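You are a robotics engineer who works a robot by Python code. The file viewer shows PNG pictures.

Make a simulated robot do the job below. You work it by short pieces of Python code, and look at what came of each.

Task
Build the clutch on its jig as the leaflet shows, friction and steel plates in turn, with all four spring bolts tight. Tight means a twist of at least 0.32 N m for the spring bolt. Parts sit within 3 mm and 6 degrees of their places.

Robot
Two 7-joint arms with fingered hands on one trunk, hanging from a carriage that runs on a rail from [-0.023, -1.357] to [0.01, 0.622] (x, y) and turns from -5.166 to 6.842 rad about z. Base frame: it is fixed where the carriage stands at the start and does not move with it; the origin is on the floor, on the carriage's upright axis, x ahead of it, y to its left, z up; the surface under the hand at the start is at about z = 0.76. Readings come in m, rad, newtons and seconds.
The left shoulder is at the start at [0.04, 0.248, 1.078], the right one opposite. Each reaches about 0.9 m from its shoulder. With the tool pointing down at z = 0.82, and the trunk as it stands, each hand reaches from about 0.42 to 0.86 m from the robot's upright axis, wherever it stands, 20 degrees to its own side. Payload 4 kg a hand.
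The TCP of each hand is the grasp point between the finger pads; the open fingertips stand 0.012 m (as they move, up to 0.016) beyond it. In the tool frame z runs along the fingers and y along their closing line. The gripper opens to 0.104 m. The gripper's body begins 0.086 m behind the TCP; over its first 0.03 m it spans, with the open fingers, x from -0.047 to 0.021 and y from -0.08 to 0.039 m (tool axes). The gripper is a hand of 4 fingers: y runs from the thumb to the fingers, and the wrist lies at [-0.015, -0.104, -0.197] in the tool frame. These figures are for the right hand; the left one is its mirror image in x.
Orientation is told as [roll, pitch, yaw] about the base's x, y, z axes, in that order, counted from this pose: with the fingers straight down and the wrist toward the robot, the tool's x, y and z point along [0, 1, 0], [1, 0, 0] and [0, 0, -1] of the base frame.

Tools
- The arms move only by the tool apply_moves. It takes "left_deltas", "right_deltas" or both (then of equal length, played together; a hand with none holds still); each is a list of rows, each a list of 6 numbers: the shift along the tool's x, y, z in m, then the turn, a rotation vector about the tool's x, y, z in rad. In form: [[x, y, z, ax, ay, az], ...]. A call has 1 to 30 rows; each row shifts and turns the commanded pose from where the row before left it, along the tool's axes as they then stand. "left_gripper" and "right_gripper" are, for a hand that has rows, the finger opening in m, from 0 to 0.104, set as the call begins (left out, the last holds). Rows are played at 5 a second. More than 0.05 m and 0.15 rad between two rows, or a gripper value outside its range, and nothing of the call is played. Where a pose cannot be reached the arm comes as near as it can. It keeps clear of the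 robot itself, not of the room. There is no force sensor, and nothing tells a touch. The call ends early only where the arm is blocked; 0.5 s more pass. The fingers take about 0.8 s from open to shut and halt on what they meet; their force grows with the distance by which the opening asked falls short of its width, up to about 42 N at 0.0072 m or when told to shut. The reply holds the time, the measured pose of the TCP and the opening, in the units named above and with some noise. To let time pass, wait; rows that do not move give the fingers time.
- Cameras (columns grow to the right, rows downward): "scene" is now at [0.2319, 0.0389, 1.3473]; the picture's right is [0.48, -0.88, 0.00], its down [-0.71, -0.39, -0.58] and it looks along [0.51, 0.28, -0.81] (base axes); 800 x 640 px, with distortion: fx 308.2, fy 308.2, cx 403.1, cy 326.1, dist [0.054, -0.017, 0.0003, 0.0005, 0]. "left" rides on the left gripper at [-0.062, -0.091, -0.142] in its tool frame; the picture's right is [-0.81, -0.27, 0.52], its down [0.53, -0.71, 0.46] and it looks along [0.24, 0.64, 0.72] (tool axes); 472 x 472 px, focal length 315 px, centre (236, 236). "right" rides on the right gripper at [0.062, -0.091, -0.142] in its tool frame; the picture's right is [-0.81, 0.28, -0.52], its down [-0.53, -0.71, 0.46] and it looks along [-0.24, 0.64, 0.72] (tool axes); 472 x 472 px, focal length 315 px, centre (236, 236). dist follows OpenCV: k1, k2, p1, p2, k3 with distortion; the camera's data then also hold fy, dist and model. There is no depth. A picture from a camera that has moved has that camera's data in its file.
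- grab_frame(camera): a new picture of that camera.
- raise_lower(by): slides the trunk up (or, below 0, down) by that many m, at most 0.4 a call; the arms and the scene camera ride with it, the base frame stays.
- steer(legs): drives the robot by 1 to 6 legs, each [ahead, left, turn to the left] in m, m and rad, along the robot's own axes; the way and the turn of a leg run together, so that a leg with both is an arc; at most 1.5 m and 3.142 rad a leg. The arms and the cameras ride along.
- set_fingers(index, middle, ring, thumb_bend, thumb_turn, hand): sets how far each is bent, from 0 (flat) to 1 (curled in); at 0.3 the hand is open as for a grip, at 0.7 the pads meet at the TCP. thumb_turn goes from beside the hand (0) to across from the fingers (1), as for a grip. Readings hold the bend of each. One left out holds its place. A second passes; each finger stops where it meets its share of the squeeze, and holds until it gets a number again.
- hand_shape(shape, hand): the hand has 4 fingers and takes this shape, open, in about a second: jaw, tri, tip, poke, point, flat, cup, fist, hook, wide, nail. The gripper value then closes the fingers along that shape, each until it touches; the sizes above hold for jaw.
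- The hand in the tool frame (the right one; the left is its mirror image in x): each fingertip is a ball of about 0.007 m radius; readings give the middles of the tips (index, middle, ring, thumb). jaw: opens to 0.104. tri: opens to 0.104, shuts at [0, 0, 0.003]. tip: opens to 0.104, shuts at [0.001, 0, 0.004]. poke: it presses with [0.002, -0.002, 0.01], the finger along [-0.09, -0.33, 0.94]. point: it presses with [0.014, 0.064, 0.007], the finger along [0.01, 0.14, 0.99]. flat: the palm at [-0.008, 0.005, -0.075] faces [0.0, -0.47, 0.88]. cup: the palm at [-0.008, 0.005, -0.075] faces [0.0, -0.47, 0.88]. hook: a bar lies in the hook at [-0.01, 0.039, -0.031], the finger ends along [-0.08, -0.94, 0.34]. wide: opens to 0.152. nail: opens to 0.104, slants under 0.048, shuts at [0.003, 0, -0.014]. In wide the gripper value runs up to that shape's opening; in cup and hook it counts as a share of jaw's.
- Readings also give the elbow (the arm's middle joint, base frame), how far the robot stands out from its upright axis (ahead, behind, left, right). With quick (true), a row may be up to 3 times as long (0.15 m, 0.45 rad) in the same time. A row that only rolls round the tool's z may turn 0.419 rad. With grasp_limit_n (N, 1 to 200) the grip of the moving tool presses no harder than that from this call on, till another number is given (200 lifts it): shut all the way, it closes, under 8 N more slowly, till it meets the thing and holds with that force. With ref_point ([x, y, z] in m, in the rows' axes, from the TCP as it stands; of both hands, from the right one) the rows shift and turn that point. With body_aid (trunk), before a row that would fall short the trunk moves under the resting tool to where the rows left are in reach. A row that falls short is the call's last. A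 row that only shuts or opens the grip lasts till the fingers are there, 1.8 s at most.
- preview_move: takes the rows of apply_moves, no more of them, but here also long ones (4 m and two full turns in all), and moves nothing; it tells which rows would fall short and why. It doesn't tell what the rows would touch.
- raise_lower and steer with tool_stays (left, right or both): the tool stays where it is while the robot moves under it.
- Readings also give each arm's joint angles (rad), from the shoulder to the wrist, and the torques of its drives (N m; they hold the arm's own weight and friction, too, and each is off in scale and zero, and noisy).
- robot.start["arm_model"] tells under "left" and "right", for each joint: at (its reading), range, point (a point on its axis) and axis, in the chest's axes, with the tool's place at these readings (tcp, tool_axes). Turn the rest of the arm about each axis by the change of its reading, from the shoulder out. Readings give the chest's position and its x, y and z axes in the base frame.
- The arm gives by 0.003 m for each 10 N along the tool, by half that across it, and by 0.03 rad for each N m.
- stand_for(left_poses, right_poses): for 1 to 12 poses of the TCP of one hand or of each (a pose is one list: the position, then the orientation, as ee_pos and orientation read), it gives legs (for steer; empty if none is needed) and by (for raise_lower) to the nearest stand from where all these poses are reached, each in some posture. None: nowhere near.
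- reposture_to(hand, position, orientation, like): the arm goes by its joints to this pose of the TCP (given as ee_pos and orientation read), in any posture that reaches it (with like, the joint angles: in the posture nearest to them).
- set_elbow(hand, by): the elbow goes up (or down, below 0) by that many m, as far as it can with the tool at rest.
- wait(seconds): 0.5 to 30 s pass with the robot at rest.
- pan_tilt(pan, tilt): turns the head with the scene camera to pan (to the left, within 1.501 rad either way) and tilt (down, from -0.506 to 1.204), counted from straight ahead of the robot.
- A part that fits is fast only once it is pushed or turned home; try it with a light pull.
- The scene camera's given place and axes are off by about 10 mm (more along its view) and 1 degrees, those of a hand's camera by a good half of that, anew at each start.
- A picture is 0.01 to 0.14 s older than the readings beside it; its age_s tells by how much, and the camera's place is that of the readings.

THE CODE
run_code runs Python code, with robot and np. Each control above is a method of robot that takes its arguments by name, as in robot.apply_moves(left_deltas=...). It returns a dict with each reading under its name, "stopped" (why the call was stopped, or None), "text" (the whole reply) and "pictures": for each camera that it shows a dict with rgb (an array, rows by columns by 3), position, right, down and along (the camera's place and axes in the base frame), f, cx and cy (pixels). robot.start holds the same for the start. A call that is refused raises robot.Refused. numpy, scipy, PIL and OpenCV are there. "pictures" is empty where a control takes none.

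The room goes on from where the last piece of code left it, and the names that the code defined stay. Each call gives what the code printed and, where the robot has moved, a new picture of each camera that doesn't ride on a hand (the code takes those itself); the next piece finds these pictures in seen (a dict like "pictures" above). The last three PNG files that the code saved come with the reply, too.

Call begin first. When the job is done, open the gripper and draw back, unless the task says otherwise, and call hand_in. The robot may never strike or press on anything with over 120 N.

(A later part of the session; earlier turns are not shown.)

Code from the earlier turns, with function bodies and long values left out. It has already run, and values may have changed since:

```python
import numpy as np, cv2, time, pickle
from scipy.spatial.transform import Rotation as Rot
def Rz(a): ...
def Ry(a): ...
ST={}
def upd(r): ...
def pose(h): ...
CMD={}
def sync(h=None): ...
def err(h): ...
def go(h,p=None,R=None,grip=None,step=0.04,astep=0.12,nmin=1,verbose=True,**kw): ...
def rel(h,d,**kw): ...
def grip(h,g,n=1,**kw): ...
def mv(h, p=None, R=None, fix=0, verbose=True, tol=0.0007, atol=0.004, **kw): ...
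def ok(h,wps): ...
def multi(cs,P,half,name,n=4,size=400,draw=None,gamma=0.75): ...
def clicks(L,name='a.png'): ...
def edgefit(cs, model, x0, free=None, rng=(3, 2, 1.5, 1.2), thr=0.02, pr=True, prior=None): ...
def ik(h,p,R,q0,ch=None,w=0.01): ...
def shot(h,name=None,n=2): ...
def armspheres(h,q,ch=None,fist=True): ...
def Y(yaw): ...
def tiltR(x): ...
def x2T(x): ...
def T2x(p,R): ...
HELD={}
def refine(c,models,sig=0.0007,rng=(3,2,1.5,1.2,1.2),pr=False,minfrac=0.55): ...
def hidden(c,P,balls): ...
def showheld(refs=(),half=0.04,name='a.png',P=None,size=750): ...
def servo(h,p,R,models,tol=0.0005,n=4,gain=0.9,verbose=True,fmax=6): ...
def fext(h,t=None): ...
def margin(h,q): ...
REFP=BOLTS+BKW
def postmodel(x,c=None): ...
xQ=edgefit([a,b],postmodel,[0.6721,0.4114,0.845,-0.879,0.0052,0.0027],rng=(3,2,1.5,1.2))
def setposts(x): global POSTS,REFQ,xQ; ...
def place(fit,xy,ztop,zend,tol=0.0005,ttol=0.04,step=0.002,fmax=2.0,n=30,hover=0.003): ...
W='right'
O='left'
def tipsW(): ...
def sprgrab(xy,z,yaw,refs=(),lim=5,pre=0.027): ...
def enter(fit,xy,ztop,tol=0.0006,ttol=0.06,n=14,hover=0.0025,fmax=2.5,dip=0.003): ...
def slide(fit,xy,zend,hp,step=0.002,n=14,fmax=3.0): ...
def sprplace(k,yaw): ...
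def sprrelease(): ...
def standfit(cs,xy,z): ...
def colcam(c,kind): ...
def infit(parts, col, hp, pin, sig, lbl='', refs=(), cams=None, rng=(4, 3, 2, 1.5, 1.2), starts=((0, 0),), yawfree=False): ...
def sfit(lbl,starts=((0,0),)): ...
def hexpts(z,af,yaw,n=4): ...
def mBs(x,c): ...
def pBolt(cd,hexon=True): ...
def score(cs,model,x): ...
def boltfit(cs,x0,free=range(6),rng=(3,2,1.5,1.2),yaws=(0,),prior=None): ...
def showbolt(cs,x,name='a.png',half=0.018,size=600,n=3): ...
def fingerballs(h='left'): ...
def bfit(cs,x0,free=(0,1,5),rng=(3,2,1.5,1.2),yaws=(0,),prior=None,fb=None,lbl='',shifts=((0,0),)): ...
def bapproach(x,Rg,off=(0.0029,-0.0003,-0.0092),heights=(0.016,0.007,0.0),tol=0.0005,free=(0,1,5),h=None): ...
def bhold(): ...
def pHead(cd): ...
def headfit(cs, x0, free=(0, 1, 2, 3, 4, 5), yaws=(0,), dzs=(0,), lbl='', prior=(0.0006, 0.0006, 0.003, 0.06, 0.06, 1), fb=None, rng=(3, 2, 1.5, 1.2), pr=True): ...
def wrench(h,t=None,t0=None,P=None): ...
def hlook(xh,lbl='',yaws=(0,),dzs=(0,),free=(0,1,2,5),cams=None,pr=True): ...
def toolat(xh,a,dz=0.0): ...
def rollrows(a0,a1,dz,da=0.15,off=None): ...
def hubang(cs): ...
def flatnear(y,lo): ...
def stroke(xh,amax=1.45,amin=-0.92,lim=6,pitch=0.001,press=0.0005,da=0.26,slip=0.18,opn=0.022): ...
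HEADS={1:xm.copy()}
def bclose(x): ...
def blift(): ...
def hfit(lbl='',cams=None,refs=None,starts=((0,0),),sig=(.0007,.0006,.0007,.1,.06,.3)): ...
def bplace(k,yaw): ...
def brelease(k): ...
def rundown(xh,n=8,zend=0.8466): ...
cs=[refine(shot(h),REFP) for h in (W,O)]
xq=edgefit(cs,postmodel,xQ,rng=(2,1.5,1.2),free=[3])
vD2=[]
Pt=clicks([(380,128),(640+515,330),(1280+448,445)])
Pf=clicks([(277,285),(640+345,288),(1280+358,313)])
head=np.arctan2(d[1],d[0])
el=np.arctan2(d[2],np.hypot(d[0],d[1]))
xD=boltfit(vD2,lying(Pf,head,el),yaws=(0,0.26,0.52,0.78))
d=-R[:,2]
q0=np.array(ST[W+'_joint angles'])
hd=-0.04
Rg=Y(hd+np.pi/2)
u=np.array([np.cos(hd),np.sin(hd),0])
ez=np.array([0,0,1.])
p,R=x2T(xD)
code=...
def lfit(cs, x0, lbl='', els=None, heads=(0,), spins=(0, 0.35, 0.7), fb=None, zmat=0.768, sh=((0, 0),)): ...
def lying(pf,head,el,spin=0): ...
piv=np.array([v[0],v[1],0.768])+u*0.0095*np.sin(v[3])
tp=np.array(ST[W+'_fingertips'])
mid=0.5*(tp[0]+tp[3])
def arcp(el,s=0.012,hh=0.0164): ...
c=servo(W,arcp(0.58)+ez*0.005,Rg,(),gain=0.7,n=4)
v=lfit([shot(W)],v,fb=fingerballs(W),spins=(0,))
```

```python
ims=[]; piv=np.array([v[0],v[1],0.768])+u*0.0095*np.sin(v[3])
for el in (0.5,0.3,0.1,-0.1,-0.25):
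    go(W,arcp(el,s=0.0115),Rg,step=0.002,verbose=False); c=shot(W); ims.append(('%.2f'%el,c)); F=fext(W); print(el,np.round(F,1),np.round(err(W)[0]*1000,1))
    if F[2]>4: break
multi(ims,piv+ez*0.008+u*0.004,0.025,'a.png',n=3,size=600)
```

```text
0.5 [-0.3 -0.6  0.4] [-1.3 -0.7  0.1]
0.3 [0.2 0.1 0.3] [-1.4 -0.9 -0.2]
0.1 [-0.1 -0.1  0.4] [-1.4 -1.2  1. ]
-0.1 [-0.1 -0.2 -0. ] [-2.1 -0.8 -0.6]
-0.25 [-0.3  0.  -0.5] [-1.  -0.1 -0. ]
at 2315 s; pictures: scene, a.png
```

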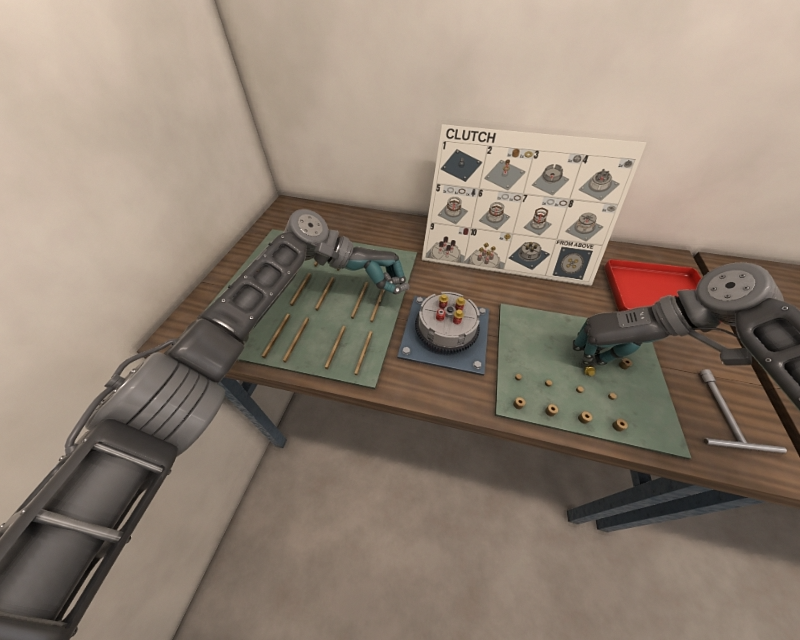

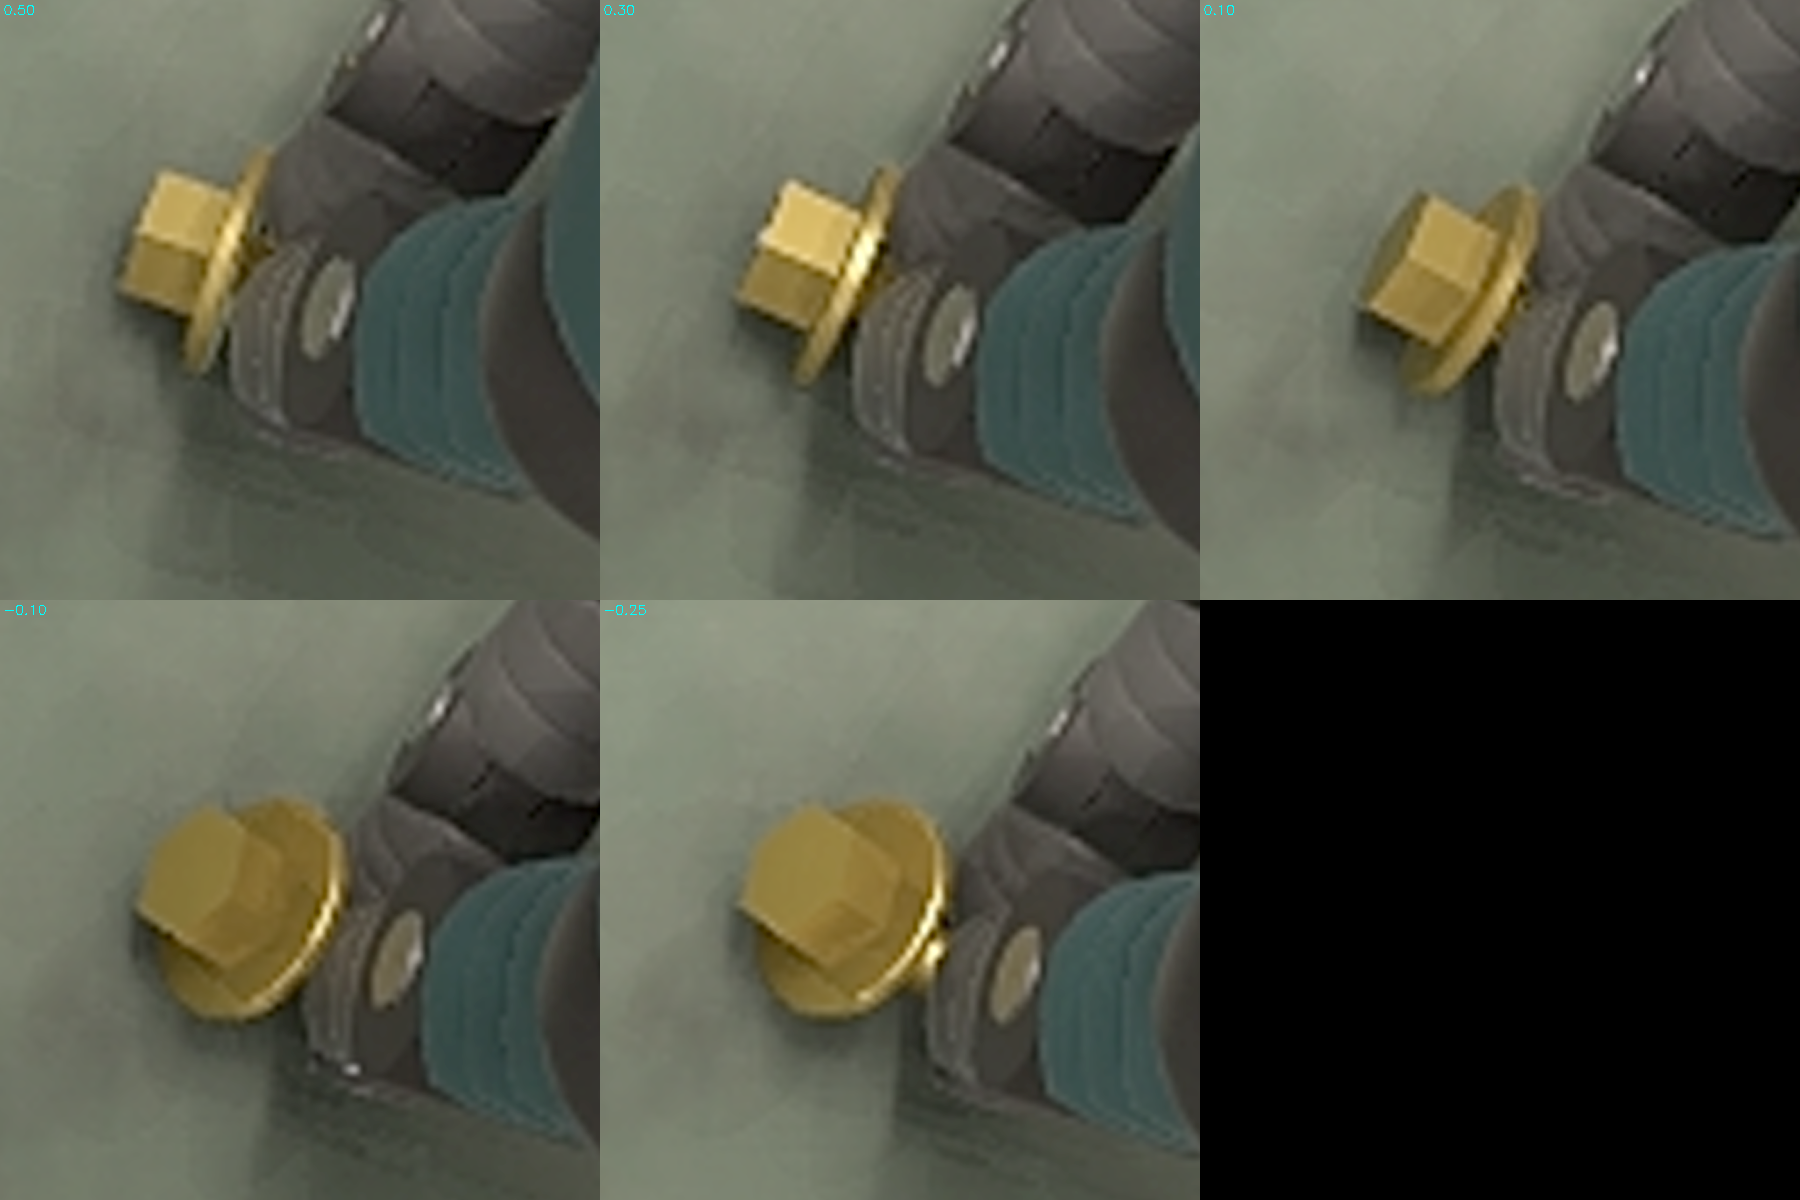

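```python
rel(W,u*0.004+ez*0.004,step=0.003,verbose=False); rel(W,ez*0.035,step=0.01,verbose=False)
vE=[shot(W)]; v=lfit(vE,[piv[0]+0.004,piv[1],hd,-0.44,0,0],heads=(-0.2,0,0.2),fb=fingerballs(W))
upd(robot.hand_shape(shape='nail',hand=W)); grip(W,0.03,n=2,verbose=False,grasp_limit_n=5); print(tipsW())
for p,a in [([0.655,0.115,0.80],0.5),([0.635,0.15,0.80],1.55)]:
    mv(W,p,Y(a),astep=0.15,step=0.02); vE.append(shot(W)); v=lfit(vE[-1:],v,fb=fingerballs(W),spins=(0,))
v=lfit(vE,v,spins=(0,)); showbolt(vE,HELD['x'],'a.png')
```

```text
lying [ 0.6338  0.1323 -0.0578 -0.4506  0.0402  0.    ] sc 0.34 flange in tool [13.8 -1.  46.4] F [-0.3 -0.5  0.2]
[  2.1  22.5 -14.3   1.7 -22.8 -13.9]
right p [0.6552 0.115  0.8017] o [ 0.001 -0.002  0.499] gap 0.03 err mm [0.2 0.  1.7] mrad [ 2. -1. -1.] t 2325.6
 lying [ 0.6353  0.1312 -0.0644 -0.3938  0.2537  0.    ] sc 0.17 flange in tool [24.2 -9.5 24.6] F [-0.2 -0.4  0.2]
right p [0.6342 0.1509 0.8001] o [ 0.002 -0.002  1.55 ] gap 0.03 err mm [-0.8  0.9  0.1] mrad [2. 2. 0.] t 2327.6
 lying [ 0.6334  0.1328  0.1759 -0.4963 -0.2351  0.    ] sc 0.41 flange in tool [  0.9 -17.   22.5] F [ 0.1  0.1 -0.1]
 lying [ 0.6339  0.1335  0.2258 -0.456  -0.3331  0.    ] sc 0.26 flange in tool [13.8  0.2 46.4] F [ 0.1  0.1 -0.1]
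at 2328 s; pictures: scene, a.png
```

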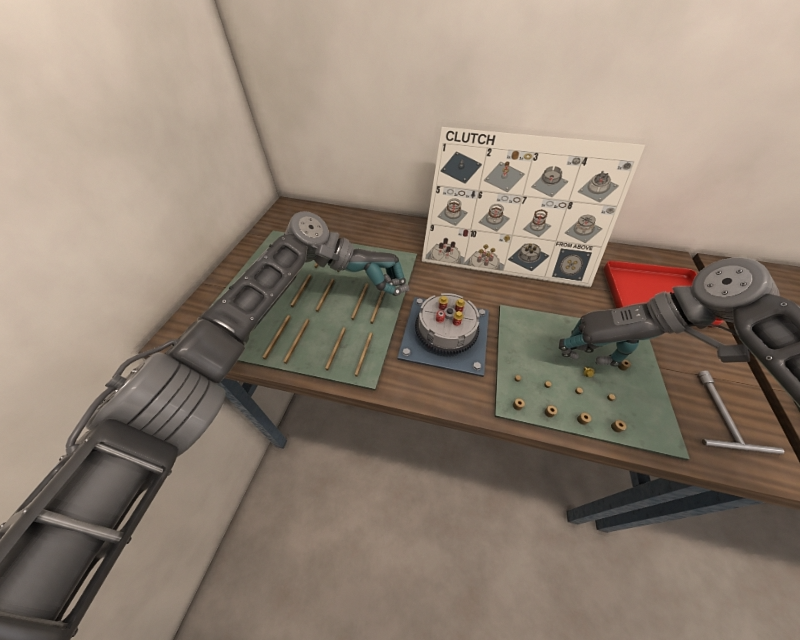

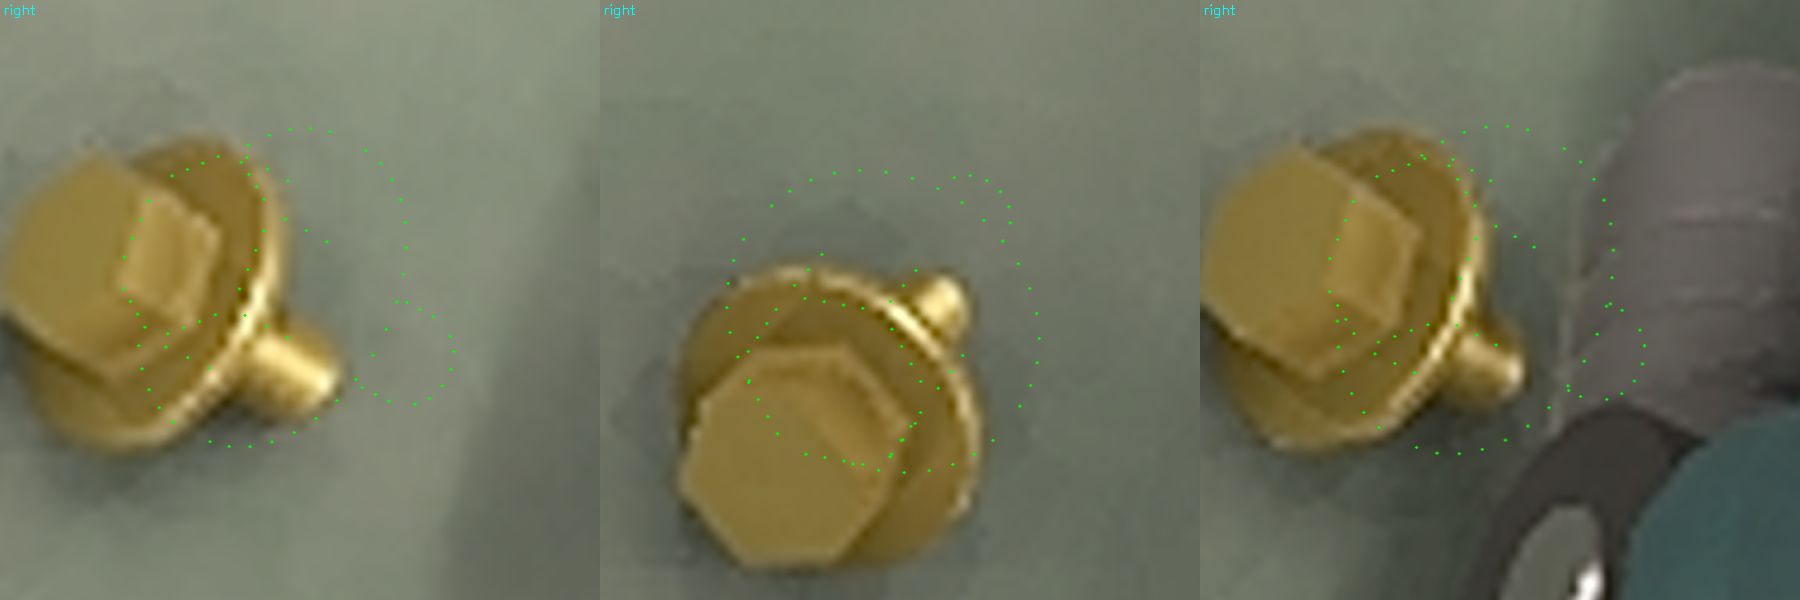

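```python
v=lfit(vE,[0.627,0.134,hd,-0.44,0,0],heads=(-0.15,0,0.15),sh=((0,0),(0.001,0.001),(-0.001,-0.001))); showbolt(vE,HELD['x'],'a.png')
xE=boltfit(vE,HELD['x']); p,R=x2T(xE); d=-R[:,2]; print('flange',p+R[:,2]*0.0148,'head',np.arctan2(d[1],d[0]),'el',np.arcsin(d[2]))
for c in vE: lfit([c],v,spins=(0,))
```

```text
lying [ 0.6266  0.1298  0.1411 -0.4362  1.0094  0.    ] sc 0.47 flange in tool [20.9 -3.8 46.3] F [ 0.1  0.1 -0.1]
bolt [ 0.6405  0.1328  0.7685  0.184  -1.1139  1.1754] sc 0.48
flange [0.6273 0.1306 0.7748] head 0.16369971157957397 el -0.44177757096183634
 lying [ 0.6271  0.1294  0.1261 -0.4754  1.0422  0.    ] sc 0.63 flange in tool [20.4 -4.1 46.5] F [ 0.1  0.1 -0.1]
 lying [ 0.6273  0.1305  0.1726 -0.4522  0.955   0.    ] sc 0.51 flange in tool [ 27.4 -16.8  24.8] F [ 0.1  0.1 -0.1]
 lying [ 0.6264  0.1299  0.1538 -0.4587  1.0079  0.    ] sc 0.69 flange in tool [  7.9 -20.   22.4] F [ 0.1  0.1 -0.1]
at 2328 s; pictures: a.png
```

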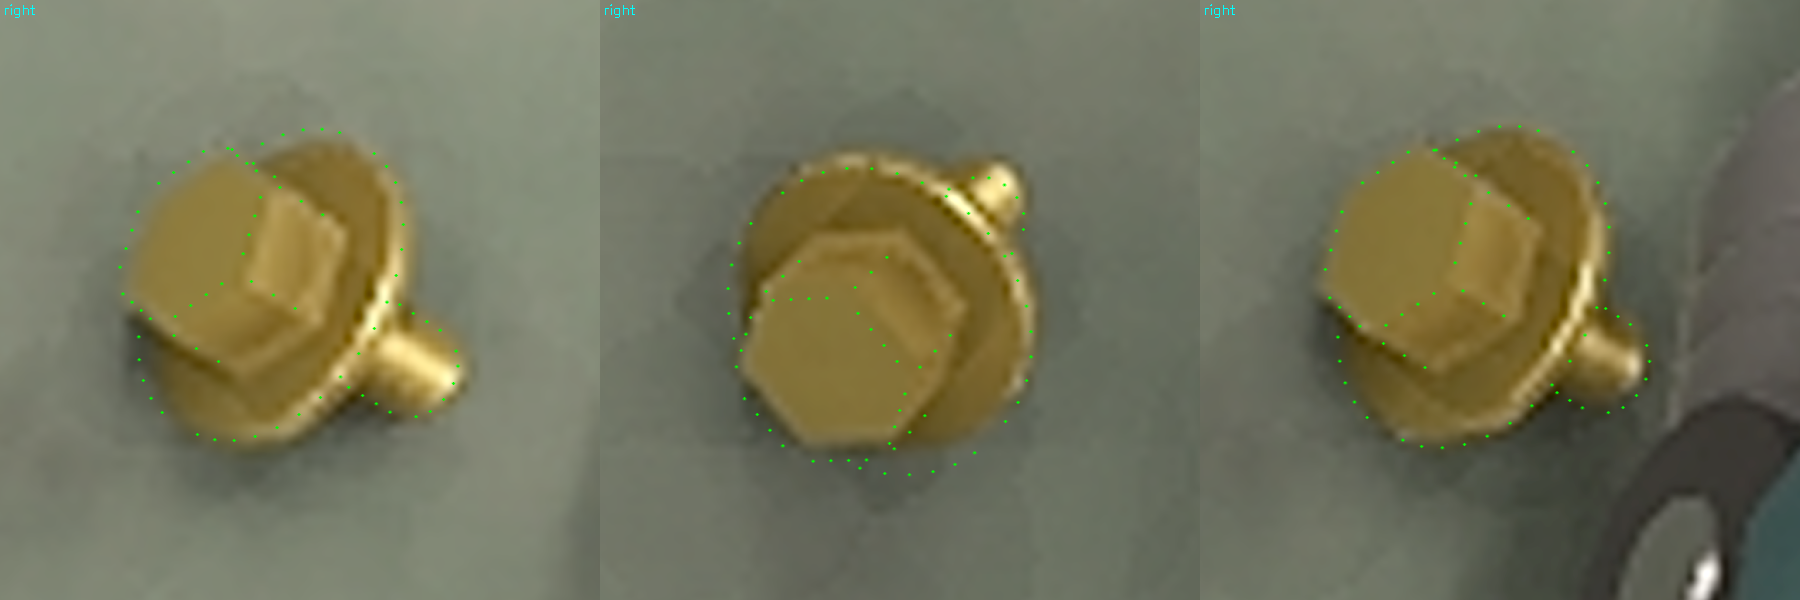

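```python
hdE=0.15; xE0=lying([0.627,0.130,0.7762],hdE,-0.45,1.0)
Rt=Y(hdE+np.pi/2)@Ry(-0.97)
if Rt[2,0]>0: Rt=Y(hdE+np.pi/2)@Ry(0.97)
Ra=Rt@Rz(0.1); Rb=Rt@Rz(-0.1); RT=Ra if Ra[2,1]<0 else Rb; print(np.round(RT,2))
p,R=x2T(xE0); pf=p+R[:,2]*0.0148; OFFD=np.array([0.0031,-0.0002,-0.0100])
def tgt(H,up=0.0): return pf-RT@(OFFD+[0,0,H])+ez*up
qq,e=ik(W,tgt(0),RT,np.array([1.0,1.2,-1.2,1.7,2.0,-0.6,-1.9])); X,r=armspheres(W,qq); print(np.round(qq,2),e); print(np.round(np.c_[X,r,X[:,2]-r],3))
print(ok(W,[(CMD[W][0]+ez*0.04,CMD[W][1]),(tgt(0.03,0.04),RT),(tgt(0.03,0.005),RT),(tgt(0),RT)]))
sync(W); rel(W,ez*0.04,verbose=False); mv(W,tgt(0.03,0.04),RT,astep=0.1); mv(W,tgt(0.022,0.005),RT,step=0.012)
c=shot(W); x=bfit([c],xE0,free=(0,1,2,5),prior=(.001,.001,.001,1,1,.3),fb=fingerballs(W),rng=(4,3,2,1.5,1.2)); showheld(half=0.05,size=900,P=pf); print(np.round(ST[W+'_joint angles'],2))
```

```text
[[-0.54 -0.2   0.82]
 [-0.18  0.98  0.12]
 [-0.82 -0.08 -0.57]]
[ 0.97  1.18 -1.13  1.67  2.07 -0.61 -2.13] 7.656897554008802e-06
[[ 0.606  0.145  0.766  0.012  0.754]
 [ 0.592  0.145  0.8    0.03   0.77 ]
 [ 0.603  0.149  0.816  0.03   0.786]
 [ 0.594  0.095  0.809  0.025  0.784]
 [ 0.568  0.113  0.837  0.04   0.797]
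 [ 0.547  0.069  0.861  0.045  0.816]
 [ 0.506  0.009  0.905  0.07   0.835]
 [ 0.498  0.004  0.813  0.035  0.778]
 [ 0.179 -0.119  0.947  0.07   0.877]
 [ 0.244 -0.093  0.938  0.06   0.878]
 [ 0.31  -0.068  0.93   0.055  0.875]
 [ 0.375 -0.042  0.922  0.05   0.872]
 [ 0.44  -0.017  0.914  0.05   0.864]]
True
right p [0.6131 0.1283 0.8273] o [-0.964  0.08   1.781] gap 0.03 err mm [ 0.8  0.  -2.7] mrad [2. 4. 3.] t 2331.0
right p [0.6187 0.1285 0.7902] o [-0.961  0.081  1.782] gap 0.03 err mm [-0.1 -0.8 -0.3] mrad [0. 7. 4.] t 2332.3
 bolt [ 0.6416  0.1321  0.769   0.1675 -1.1082  1.131 ] sc 0.68 flange in tool [ 6.   1.  16.2] F [0.4 0.  0.3]
[ 1.1   1.26 -1.26  1.75  2.14 -0.58 -2.12]
at 2332 s; pictures: scene, a.png
```

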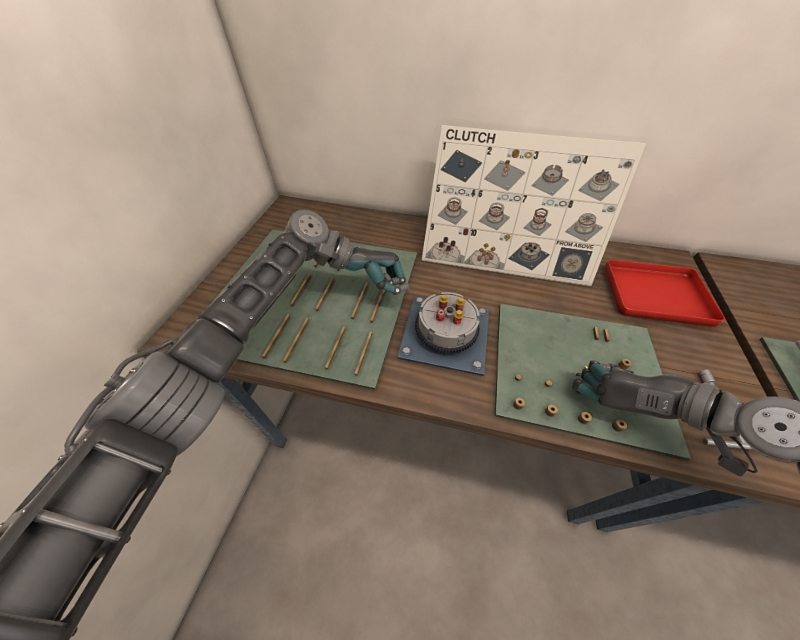

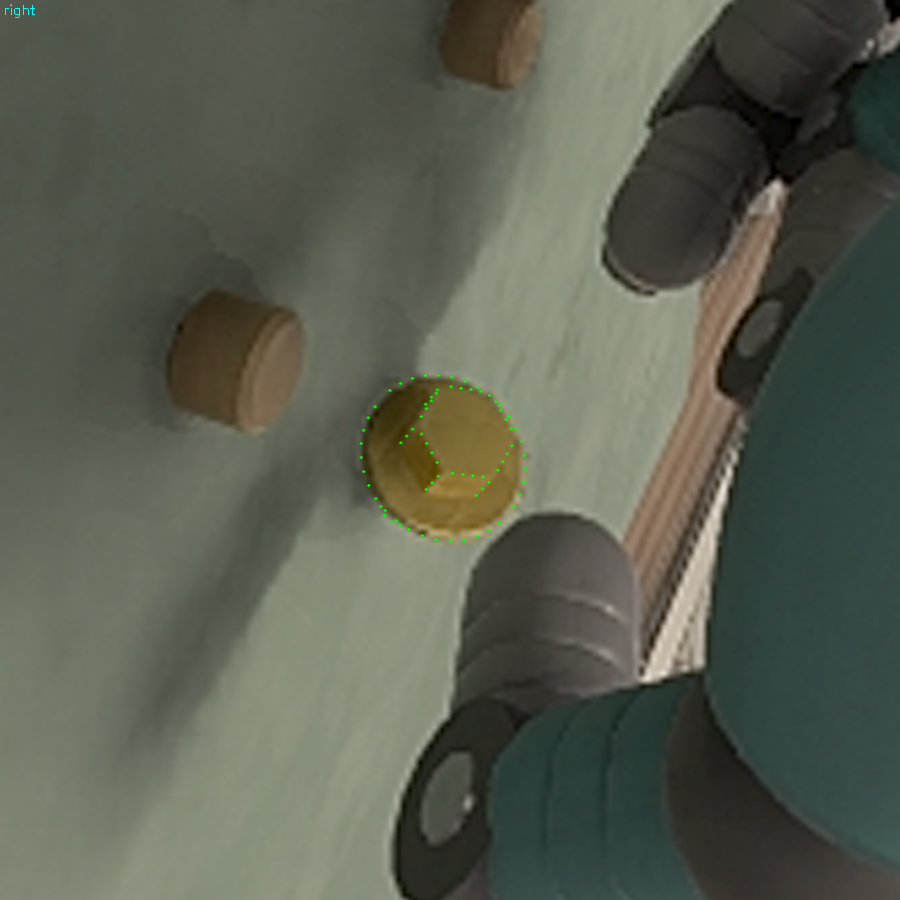

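```python
print(xE0); xE1=xE0.copy(); xE1[:3]=0.5*(xE0[:3]+x[:3]); xE1[5]=x[5]
def dfit(lbl='',free=(0,1,2,5),sg=0.0008): return bfit([shot(W)],xE1,free=free,prior=(sg,sg,sg,.1,.1,.3),fb=fingerballs(W),rng=(3,2,1.5,1.2),lbl=lbl)
for H in (0.010,0.003,0.0):
    for i in range(5):
        p,R=x2T(x); tg=p+R[:,2]*0.0148-RT@(OFFD+[0,0,H]); pt,Rt_=HELD['cs'][0]['tool']; e=RT.T@(tg-pt)
        if i>0 and np.linalg.norm(e[:2])<(0.0006 if H<0.005 else 0.0012) and abs(e[2])<(0.0005 if H==0 else 0.002): break
        CMD[W]=(pt.copy(),Rt_.copy()); er=np.linalg.norm(Rot.from_matrix(RT@Rt_.T).as_rotvec())
        go(W,pt+(tg-pt)*(1 if i==0 else 0.7),RT if er>0.008 else Rt_,step=0.005,verbose=False); x=dfit('h%.0f'%(H*1000))
        assert fext(W)[2]<4
print(tipsW()); showheld(half=0.035,size=900,P=pf)
```

```text
[ 0.6402  0.132   0.7698  0.1675 -1.1082  1.15  ]
h10 bolt [ 0.6432  0.1337  0.7695  0.1675 -1.1082  1.1268] sc 0.70 flange in tool [3.5 1.8 3.1] F [-0.1 -0.2  0.4]
h10 bolt [ 0.6424  0.1323  0.7691  0.1675 -1.1082  1.1175] sc 0.69 flange in tool [ 3.2 -0.8 -1.4] F [ 0.4 -0.4 -0.1]
h3 bolt [ 0.6429  0.1326  0.7693  0.1675 -1.1082  1.1269] sc 0.63 flange in tool [ 3.5 -0.2 -6.3] F [-0.8 -0.4  0.6]
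h0 bolt [ 0.6412  0.1325  0.7693  0.1675 -1.1082  1.1224] sc 0.61 flange in tool [  3.5  -1.1 -11.2] F [-0.1 -0.3  0.3]
h0 bolt [ 0.6438  0.1332  0.7693  0.1675 -1.1082  1.1279] sc 0.63 flange in tool [ 2.3 -0.1 -8.9] F [0.1 0.  0. ]
h0 bolt [ 0.6445  0.1355  0.7693  0.1675 -1.1082  1.1169] sc 0.72 flange in tool [ 3.   0.1 -7.3] F [-0.   0.   0.4]
h0 bolt [ 0.6448  0.1352  0.7686  0.1675 -1.1082  1.1299] sc 0.62 flange in tool [ 2.6  0.2 -9.5] F [-0.  -0.4  0.2]
h0 bolt [ 0.6434  0.1344  0.7693  0.1675 -1.1082  1.1315] sc 0.68 flange in tool [  4.3  -0.8 -11. ] F [0.3 0.2 0. ]
[  2.1  22.5 -14.3   1.7 -22.8 -13.9]
at 2338 s; pictures: scene, a.png
```

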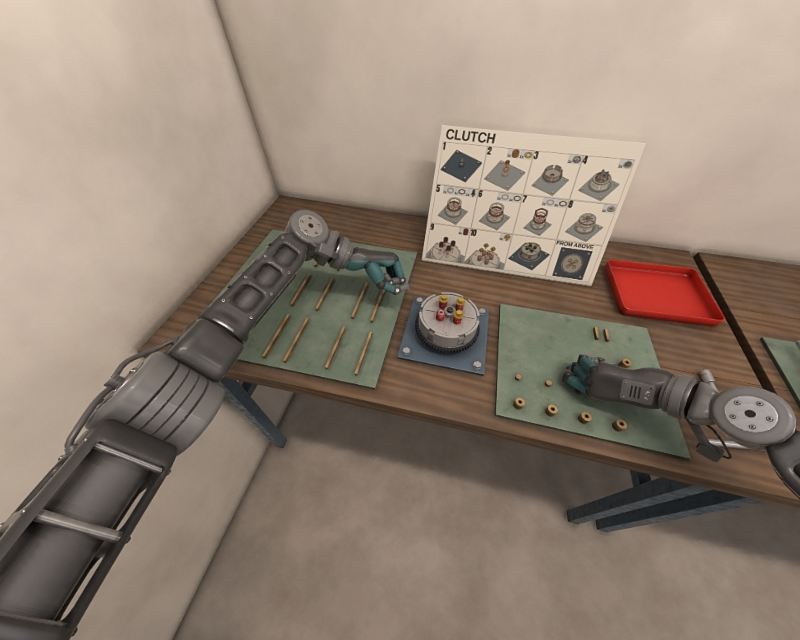

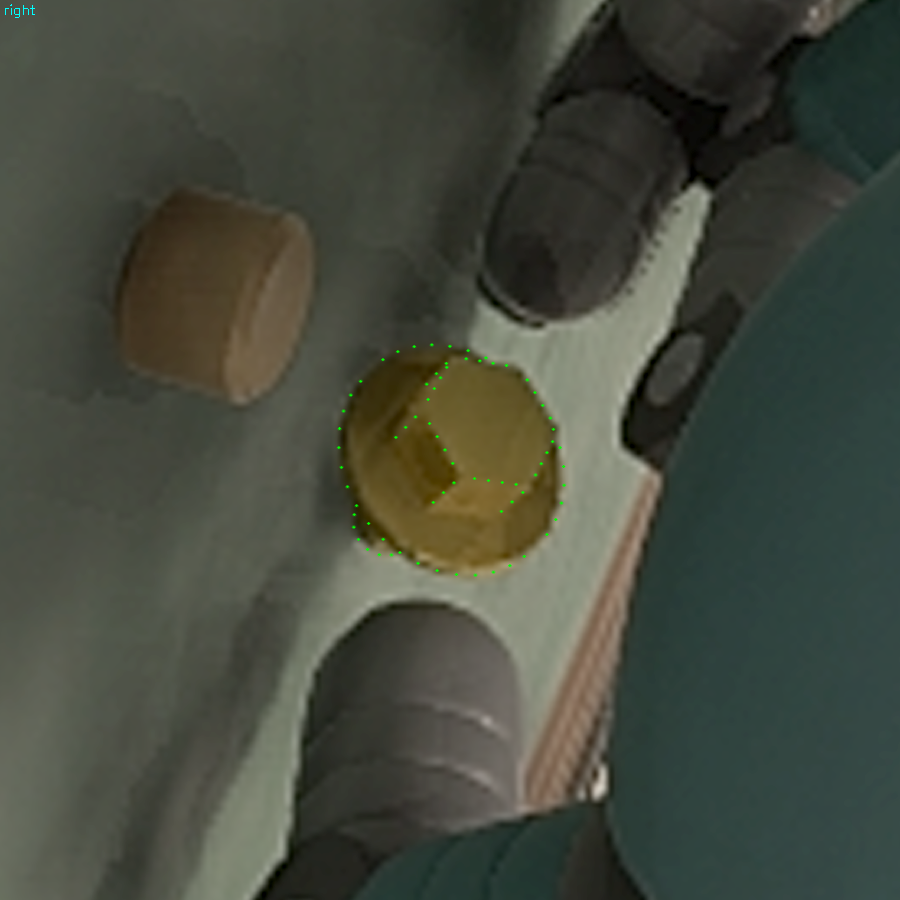

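```python
def scalefit(cs,x0,free=(0,1,2,6),fb=None,s0=1.0):
    cc=[dict(c) for c in cs]; v=np.r_[x0,s0]; p,R=x2T(x0); v[:3]=p+R[:,2]*0.0148
    def model(v,c):
        R=tiltR(v); P,T=c['pts']; return v[:3]+((P-[0,0,0.0148])*v[6])@R.T,T@R.T
    for rr in ((3,2),(1.5,1.2)):
        for c in cc:
            R=tiltR(v); p=v[:3]-R[:,2]*0.0148; P,T=pBolt(R.T@(c['position']-p))
            if fb is not None and c is cc[-1]: k=~hidden(c,p+P@R.T,fb); P,T=P[k],T[k]
            c['pts']=(P,T)
        v=edgefit(cc,model,v,free=list(free),rng=rr,pr=False)
    pt,Rt=cc[-1]['tool']; print(np.round(v,4),'sc %.2f'%score(cc,model,v),'in tool',np.round(Rt.T@(v[:3]-pt)*1000,1)); return v
cnow=shot(W); fb=fingerballs(W)
for c in vE: scalefit([c],xE1,free=(0,1,6))
for c in vE: scalefit([c,cnow],xE1,fb=fb,s0=0.98)
vv=scalefit(vE+[cnow],xE1,fb=fb,s0=0.98)
for c in vD2: scalefit([c],xD,free=(0,1,6))
scalefit([cnow],xE1,free=(0,1,2),fb=fb,s0=0.98)
```

```text
[ 0.6273  0.13    0.7758  0.1675 -1.1082  1.131   0.976 ] sc 0.64 in tool [20.2 -3.5 47.5]
[ 0.6275  0.1304  0.7758  0.1675 -1.1082  1.131   0.9468] sc 0.55 in tool [ 27.2 -16.8  25.9]
[ 0.6268  0.1303  0.7758  0.1675 -1.1082  1.131   0.9797] sc 0.70 in tool [  7.5 -19.6  23.5]
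[ 0.6272  0.1296  0.7766  0.1675 -1.1082  1.131   0.9717] sc 0.65 in tool [  5.8  -3.  -14.4]
[ 0.6277  0.1302  0.7764  0.1675 -1.1082  1.131   0.9729] sc 0.59 in tool [  5.6  -2.5 -13.8]
[ 0.6267  0.1296  0.7767  0.1675 -1.1082  1.131   0.9627] sc 0.54 in tool [  6.   -2.9 -14.9]
[ 0.6272  0.13    0.7764  0.1675 -1.1082  1.131   0.9642] sc 0.51 in tool [  5.8  -2.6 -14.2]
[ 0.6236  0.1331  0.7752 -0.0873 -2.1294 -0.0403  0.9889] sc 0.72 in tool [ 23.1 -20.9  38.6]
[ 0.6234  0.1329  0.7752 -0.0873 -2.1294 -0.0403  0.9792] sc 0.71 in tool [ 17.8 -18.8  41.1]
[ 0.623   0.1331  0.7752 -0.0873 -2.1294 -0.0403  0.9766] sc 0.53 in tool [  7.2 -27.9  41.4]
[ 0.6285  0.1308  0.7762  0.1675 -1.1082  1.131   0.98  ] sc 0.68 in tool [  5.2  -2.1 -13. ]
at 2338 s; pictures: none, as the robot has not moved
```

```python
PF=np.array([0.6272,0.130,0.7764])
def dfit2(lbl='',PF=PF,x0=None,free=[0,1,2]):
    x0=xE1 if x0 is None else x0
    c=dict(shot(W)); fb=fingerballs(W); d=PF-c['position']; d/=np.linalg.norm(d); a=np.cross(d,[0,0,1]); a/=np.linalg.norm(a); b=np.cross(d,a); R0_=tiltR(x0)
    def T(v): R=Rot.from_rotvec(R0_@[v[3],v[4],0]).as_matrix()@R0_@Rz(v[2]); return PF+a*v[0]+b*v[1],R
    def model(v,c):
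        p,R=T(v); P,Tn=c['pts']; return p+((P-[0,0,0.0148])*0.974)@R.T,Tn@R.T
    v=np.zeros(5)
    for rr in ((4,3),(2,1.5,1.2)):
        p,R=T(v); p=p-R[:,2]*0.0148; P,Tn=pBolt(R.T@(c['position']-p)); k=~hidden(c,p+P@R.T,fb); c['pts']=(P[k],Tn[k])
        v=edgefit([c],model,v,free=free,rng=rr,pr=False)
    p,R=T(v); x=T2x(p-R[:,2]*0.0148,R); HELD['x']=x; HELD['cs']=[c]; pt,Rt=c['tool']; e=Rt.T@(p-pt)
    print(lbl,np.round(v,4),'sc %.2f'%score([c],model,v),'in tool',np.round(e*1000,1),'F',np.round(fext(W),1)); return e
e=dfit2()
for i in range(7):
    d=e-OFFD
    if np.linalg.norm(d[:2])<0.0005 and abs(d[2])<0.0005: break
    pt,Rt_=HELD['cs'][0]['tool']; CMD[W]=(pt.copy(),Rt_.copy()); go(W,pt+Rt_@d*(0.9 if i==0 else 0.6),Rt_,step=0.004,verbose=False); e=dfit2()
showheld(half=0.035,size=900,P=PF)
```

```text
[ 0.0003 -0.0001  0.0053  0.      0.    ] sc 0.68 in tool [  5.7  -2.8 -14.1] F [0.3 0.2 0. ]
 [ 0.0011 -0.0004  0.0109  0.      0.    ] sc 0.68 in tool [  2.8   1.3 -10.2] F [ 1.2  0.2 -1. ]
 [ 0.0008 -0.0003  0.005   0.      0.    ] sc 0.67 in tool [  3.   -1.1 -10.2] F [-0.4 -0.4 -0. ]
 [ 0.001  -0.0001  0.0134  0.      0.    ] sc 0.64 in tool [ 2.3  0.1 -9.2] F [ 0.3  0.1 -0.5]
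 [-0.0001 -0.0004  0.0035  0.      0.    ] sc 0.70 in tool [ 2.5  0.3 -9.7] F [ 0.7  0.1 -0.4]
 [0.0009 0.0001 0.0048 0.     0.    ] sc 0.70 in tool [  3.4  -0.1 -11.3] F [ 0.5 -0.1 -0.4]
 [-0.     -0.      0.0066  0.      0.    ] sc 0.69 in tool [  3.   -0.1 -10.5] F [ 0.2 -0.3 -0.3]
at 2341 s; pictures: scene, a.png
```

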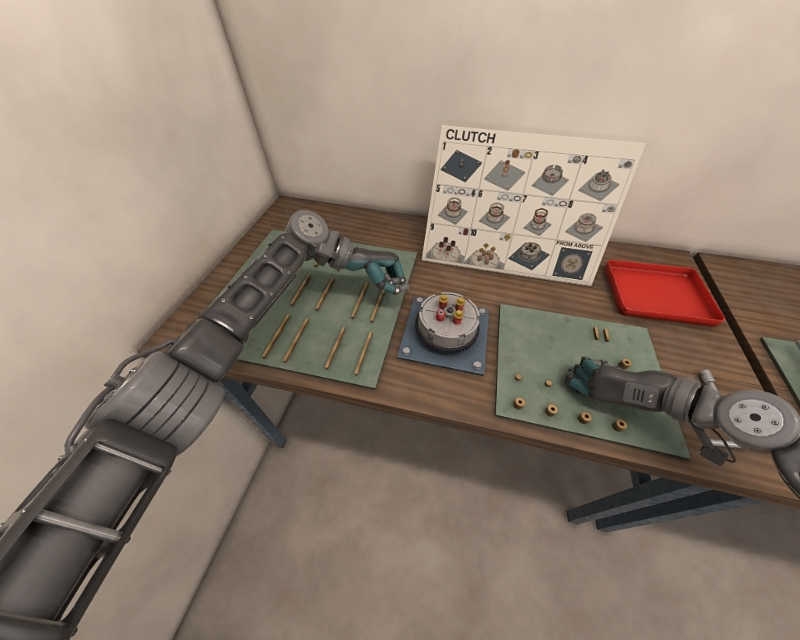

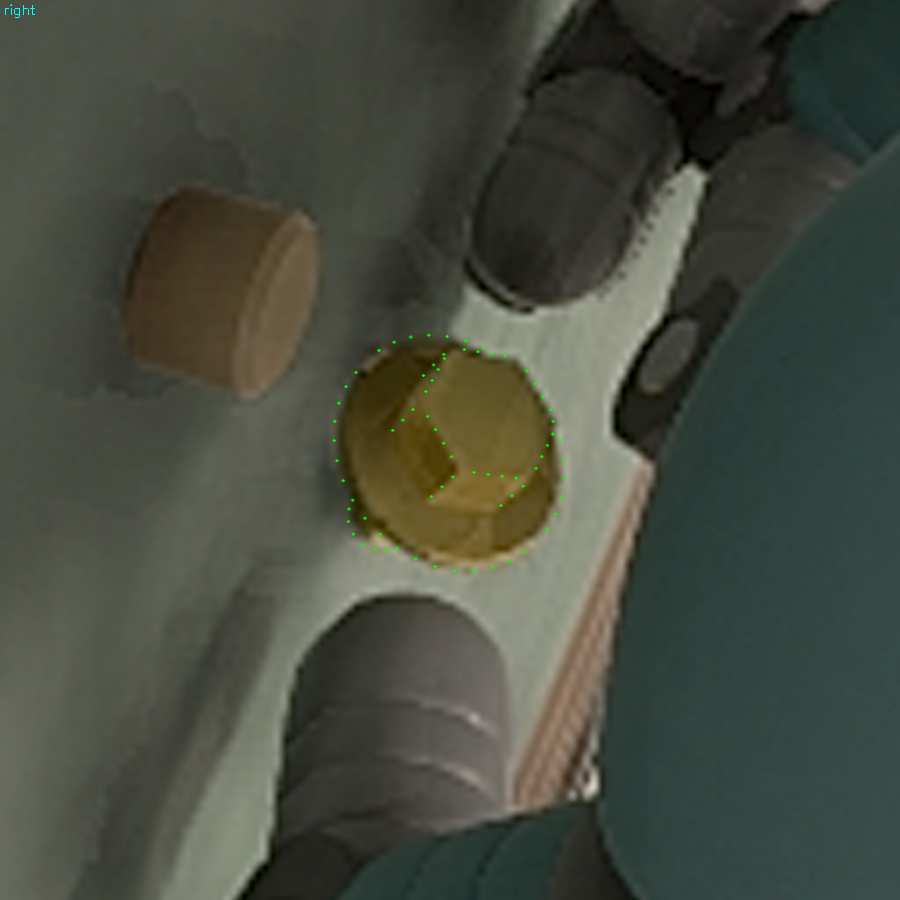

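```python
ims=[]
for g,l in [(0.0215,4),(0.0165,4),(0.0125,4),(0.0,5)]:
    grip(W,g,n=2,verbose=False,grasp_limit_n=l); e=dfit2(str(g),free=[0,1,2,3,4]); ims.append((str(g),HELD['cs'][0])); print(tipsW(),ST[W+'_finger_gap'])
multi(ims,PF,0.025,'a.png',n=4,size=480)
```

```text
0.0215 [-0.0001 -0.     -0.0024  0.0265 -0.0142] sc 0.72 in tool [  3.   -0.1 -10.5] F [-0.1 -0.2  0.2]
[  3.4  17.3 -13.8   1.9 -18.  -15.8] 0.021
0.0165 [ 0.0007 -0.0001 -0.0355 -0.0233  0.0304] sc 0.64 in tool [  2.7  -0.8 -10.2] F [ 0.1 -0.   0. ]
[  2.5  15.3 -12.8   2.5 -16.9 -15.7] 0.0159
0.0125 [ 0.001  -0.0001 -0.0693 -0.015   0.0526] sc 0.72 in tool [  2.7  -1.  -10. ] F [0.4 0.2 0. ]
[  2.6  13.8 -14.6   3.  -15.  -14.5] 0.0139
0.0 [ 0.0011 -0.0001 -0.0349 -0.0249  0.0461] sc 0.73 in tool [ 2.8 -1.1 -9.9] F [ 0.2 -0.   0.3]
[  2.6  13.8 -14.6   3.  -15.  -14.5] 0.0138
at 2345 s; pictures: scene, a.png
```

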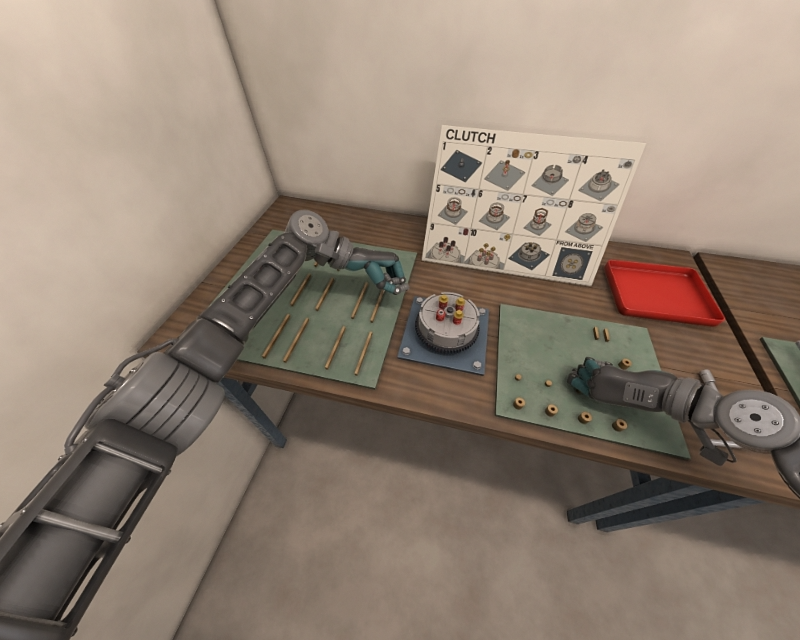

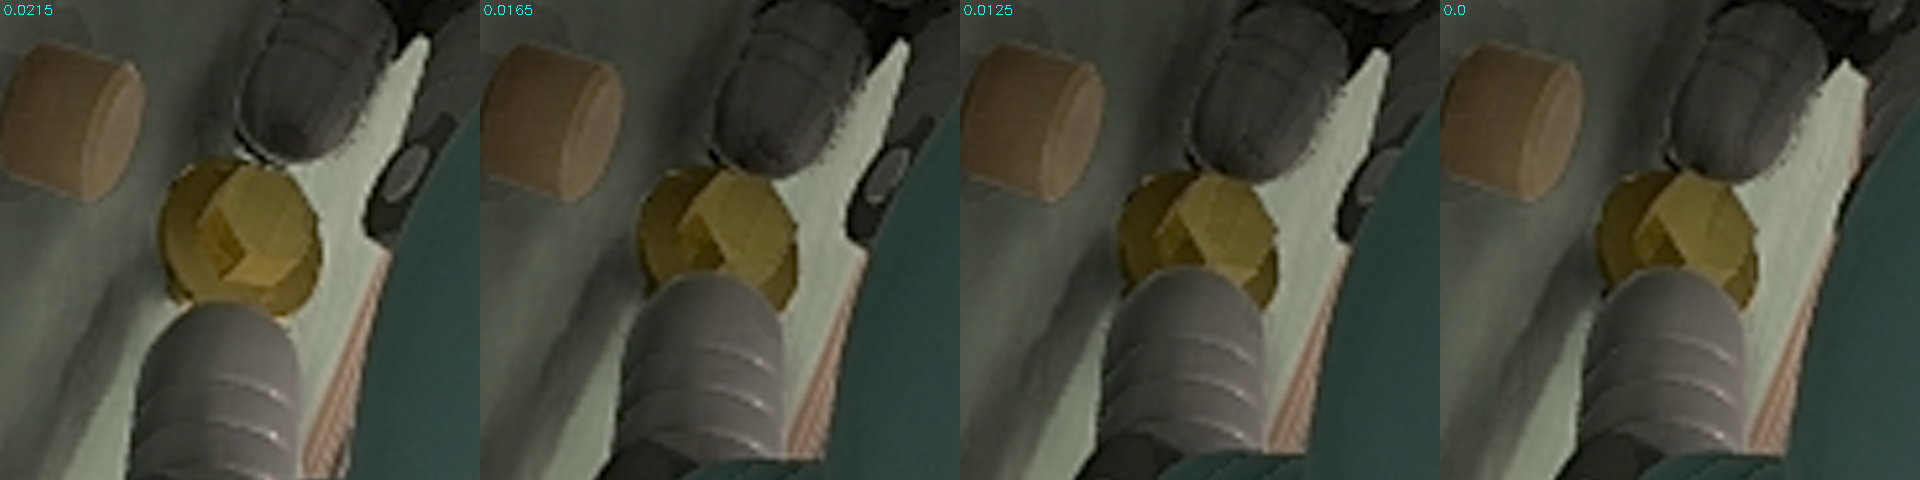

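```python
bhold(); HELD['pin']=np.array([0.003,-0.0005,-0.0088]); HELD['u'][:3]=HELD['pin']; print(HELD['u']); sync(W); ims=[]
for dz in (0.003,0.005,0.012):
    rel(W,[0,0,dz],step=0.003,verbose=False); x=hfit('lift',cams=(W,),refs=()); print(tipsW(),ST[W+'_finger_gap']); ims.append(('l',HELD['cs'][0]))
if ST[W+'_finger_gap']>0.011:
    go(W,CMD[W][0]+[0,0,0.005],Y(1.3),astep=0.07,verbose=False); x=hfit('upright',cams=(W,),refs=(),starts=((0,0),(0.1,0),(-0.1,0))); print(tipsW(),ST[W+'_finger_gap'])
showheld(half=0.025,P=x[:3]+tiltR(x)[:,2]*0.012)
```

```text
[ 0.003  -0.0005 -0.0088 -0.1379  0.064  -2.2901]
lift x [ 0.6424  0.1294  0.773   0.0707 -1.1003  1.0195] pin [ 2.3 -0.5 -8.8] [-0.121  0.086 -2.32 ] sc 0.64 F [ 1.3  0.6 -0.8] t 2345.8
[  2.6  13.8 -14.6   3.  -15.  -14.5] 0.0138
lift x [ 0.6418  0.1305  0.7773  0.0668 -1.101   1.0214] pin [ 2.2 -0.5 -8.7] [-0.121  0.089 -2.316] sc 0.70 F [ 1.3  0.5 -0.8] t 2346.5
[  2.6  13.8 -14.6   3.  -15.  -14.5] 0.0138
lift x [ 0.6411  0.1308  0.7913  0.0642 -1.1113  1.0279] pin [ 2.2 -0.5 -8.6] [-0.131  0.094 -2.307] sc 0.73 F [ 1.7  0.7 -0.9] t 2347.8
[  2.6  13.8 -14.6   3.  -15.  -14.5] 0.0138
upright x [ 0.635   0.1316  0.7917 -0.0863 -0.0736  0.5624] pin [ 2.4 -0.5 -8.2] [-0.086  0.057 -2.31 ] sc 0.84 F [-0.4 -0.2  0.3] t 2351.4
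[  2.6  13.8 -14.6   3.  -13.7 -15.2] 0.0135
at 2351 s; pictures: scene, a.png
```

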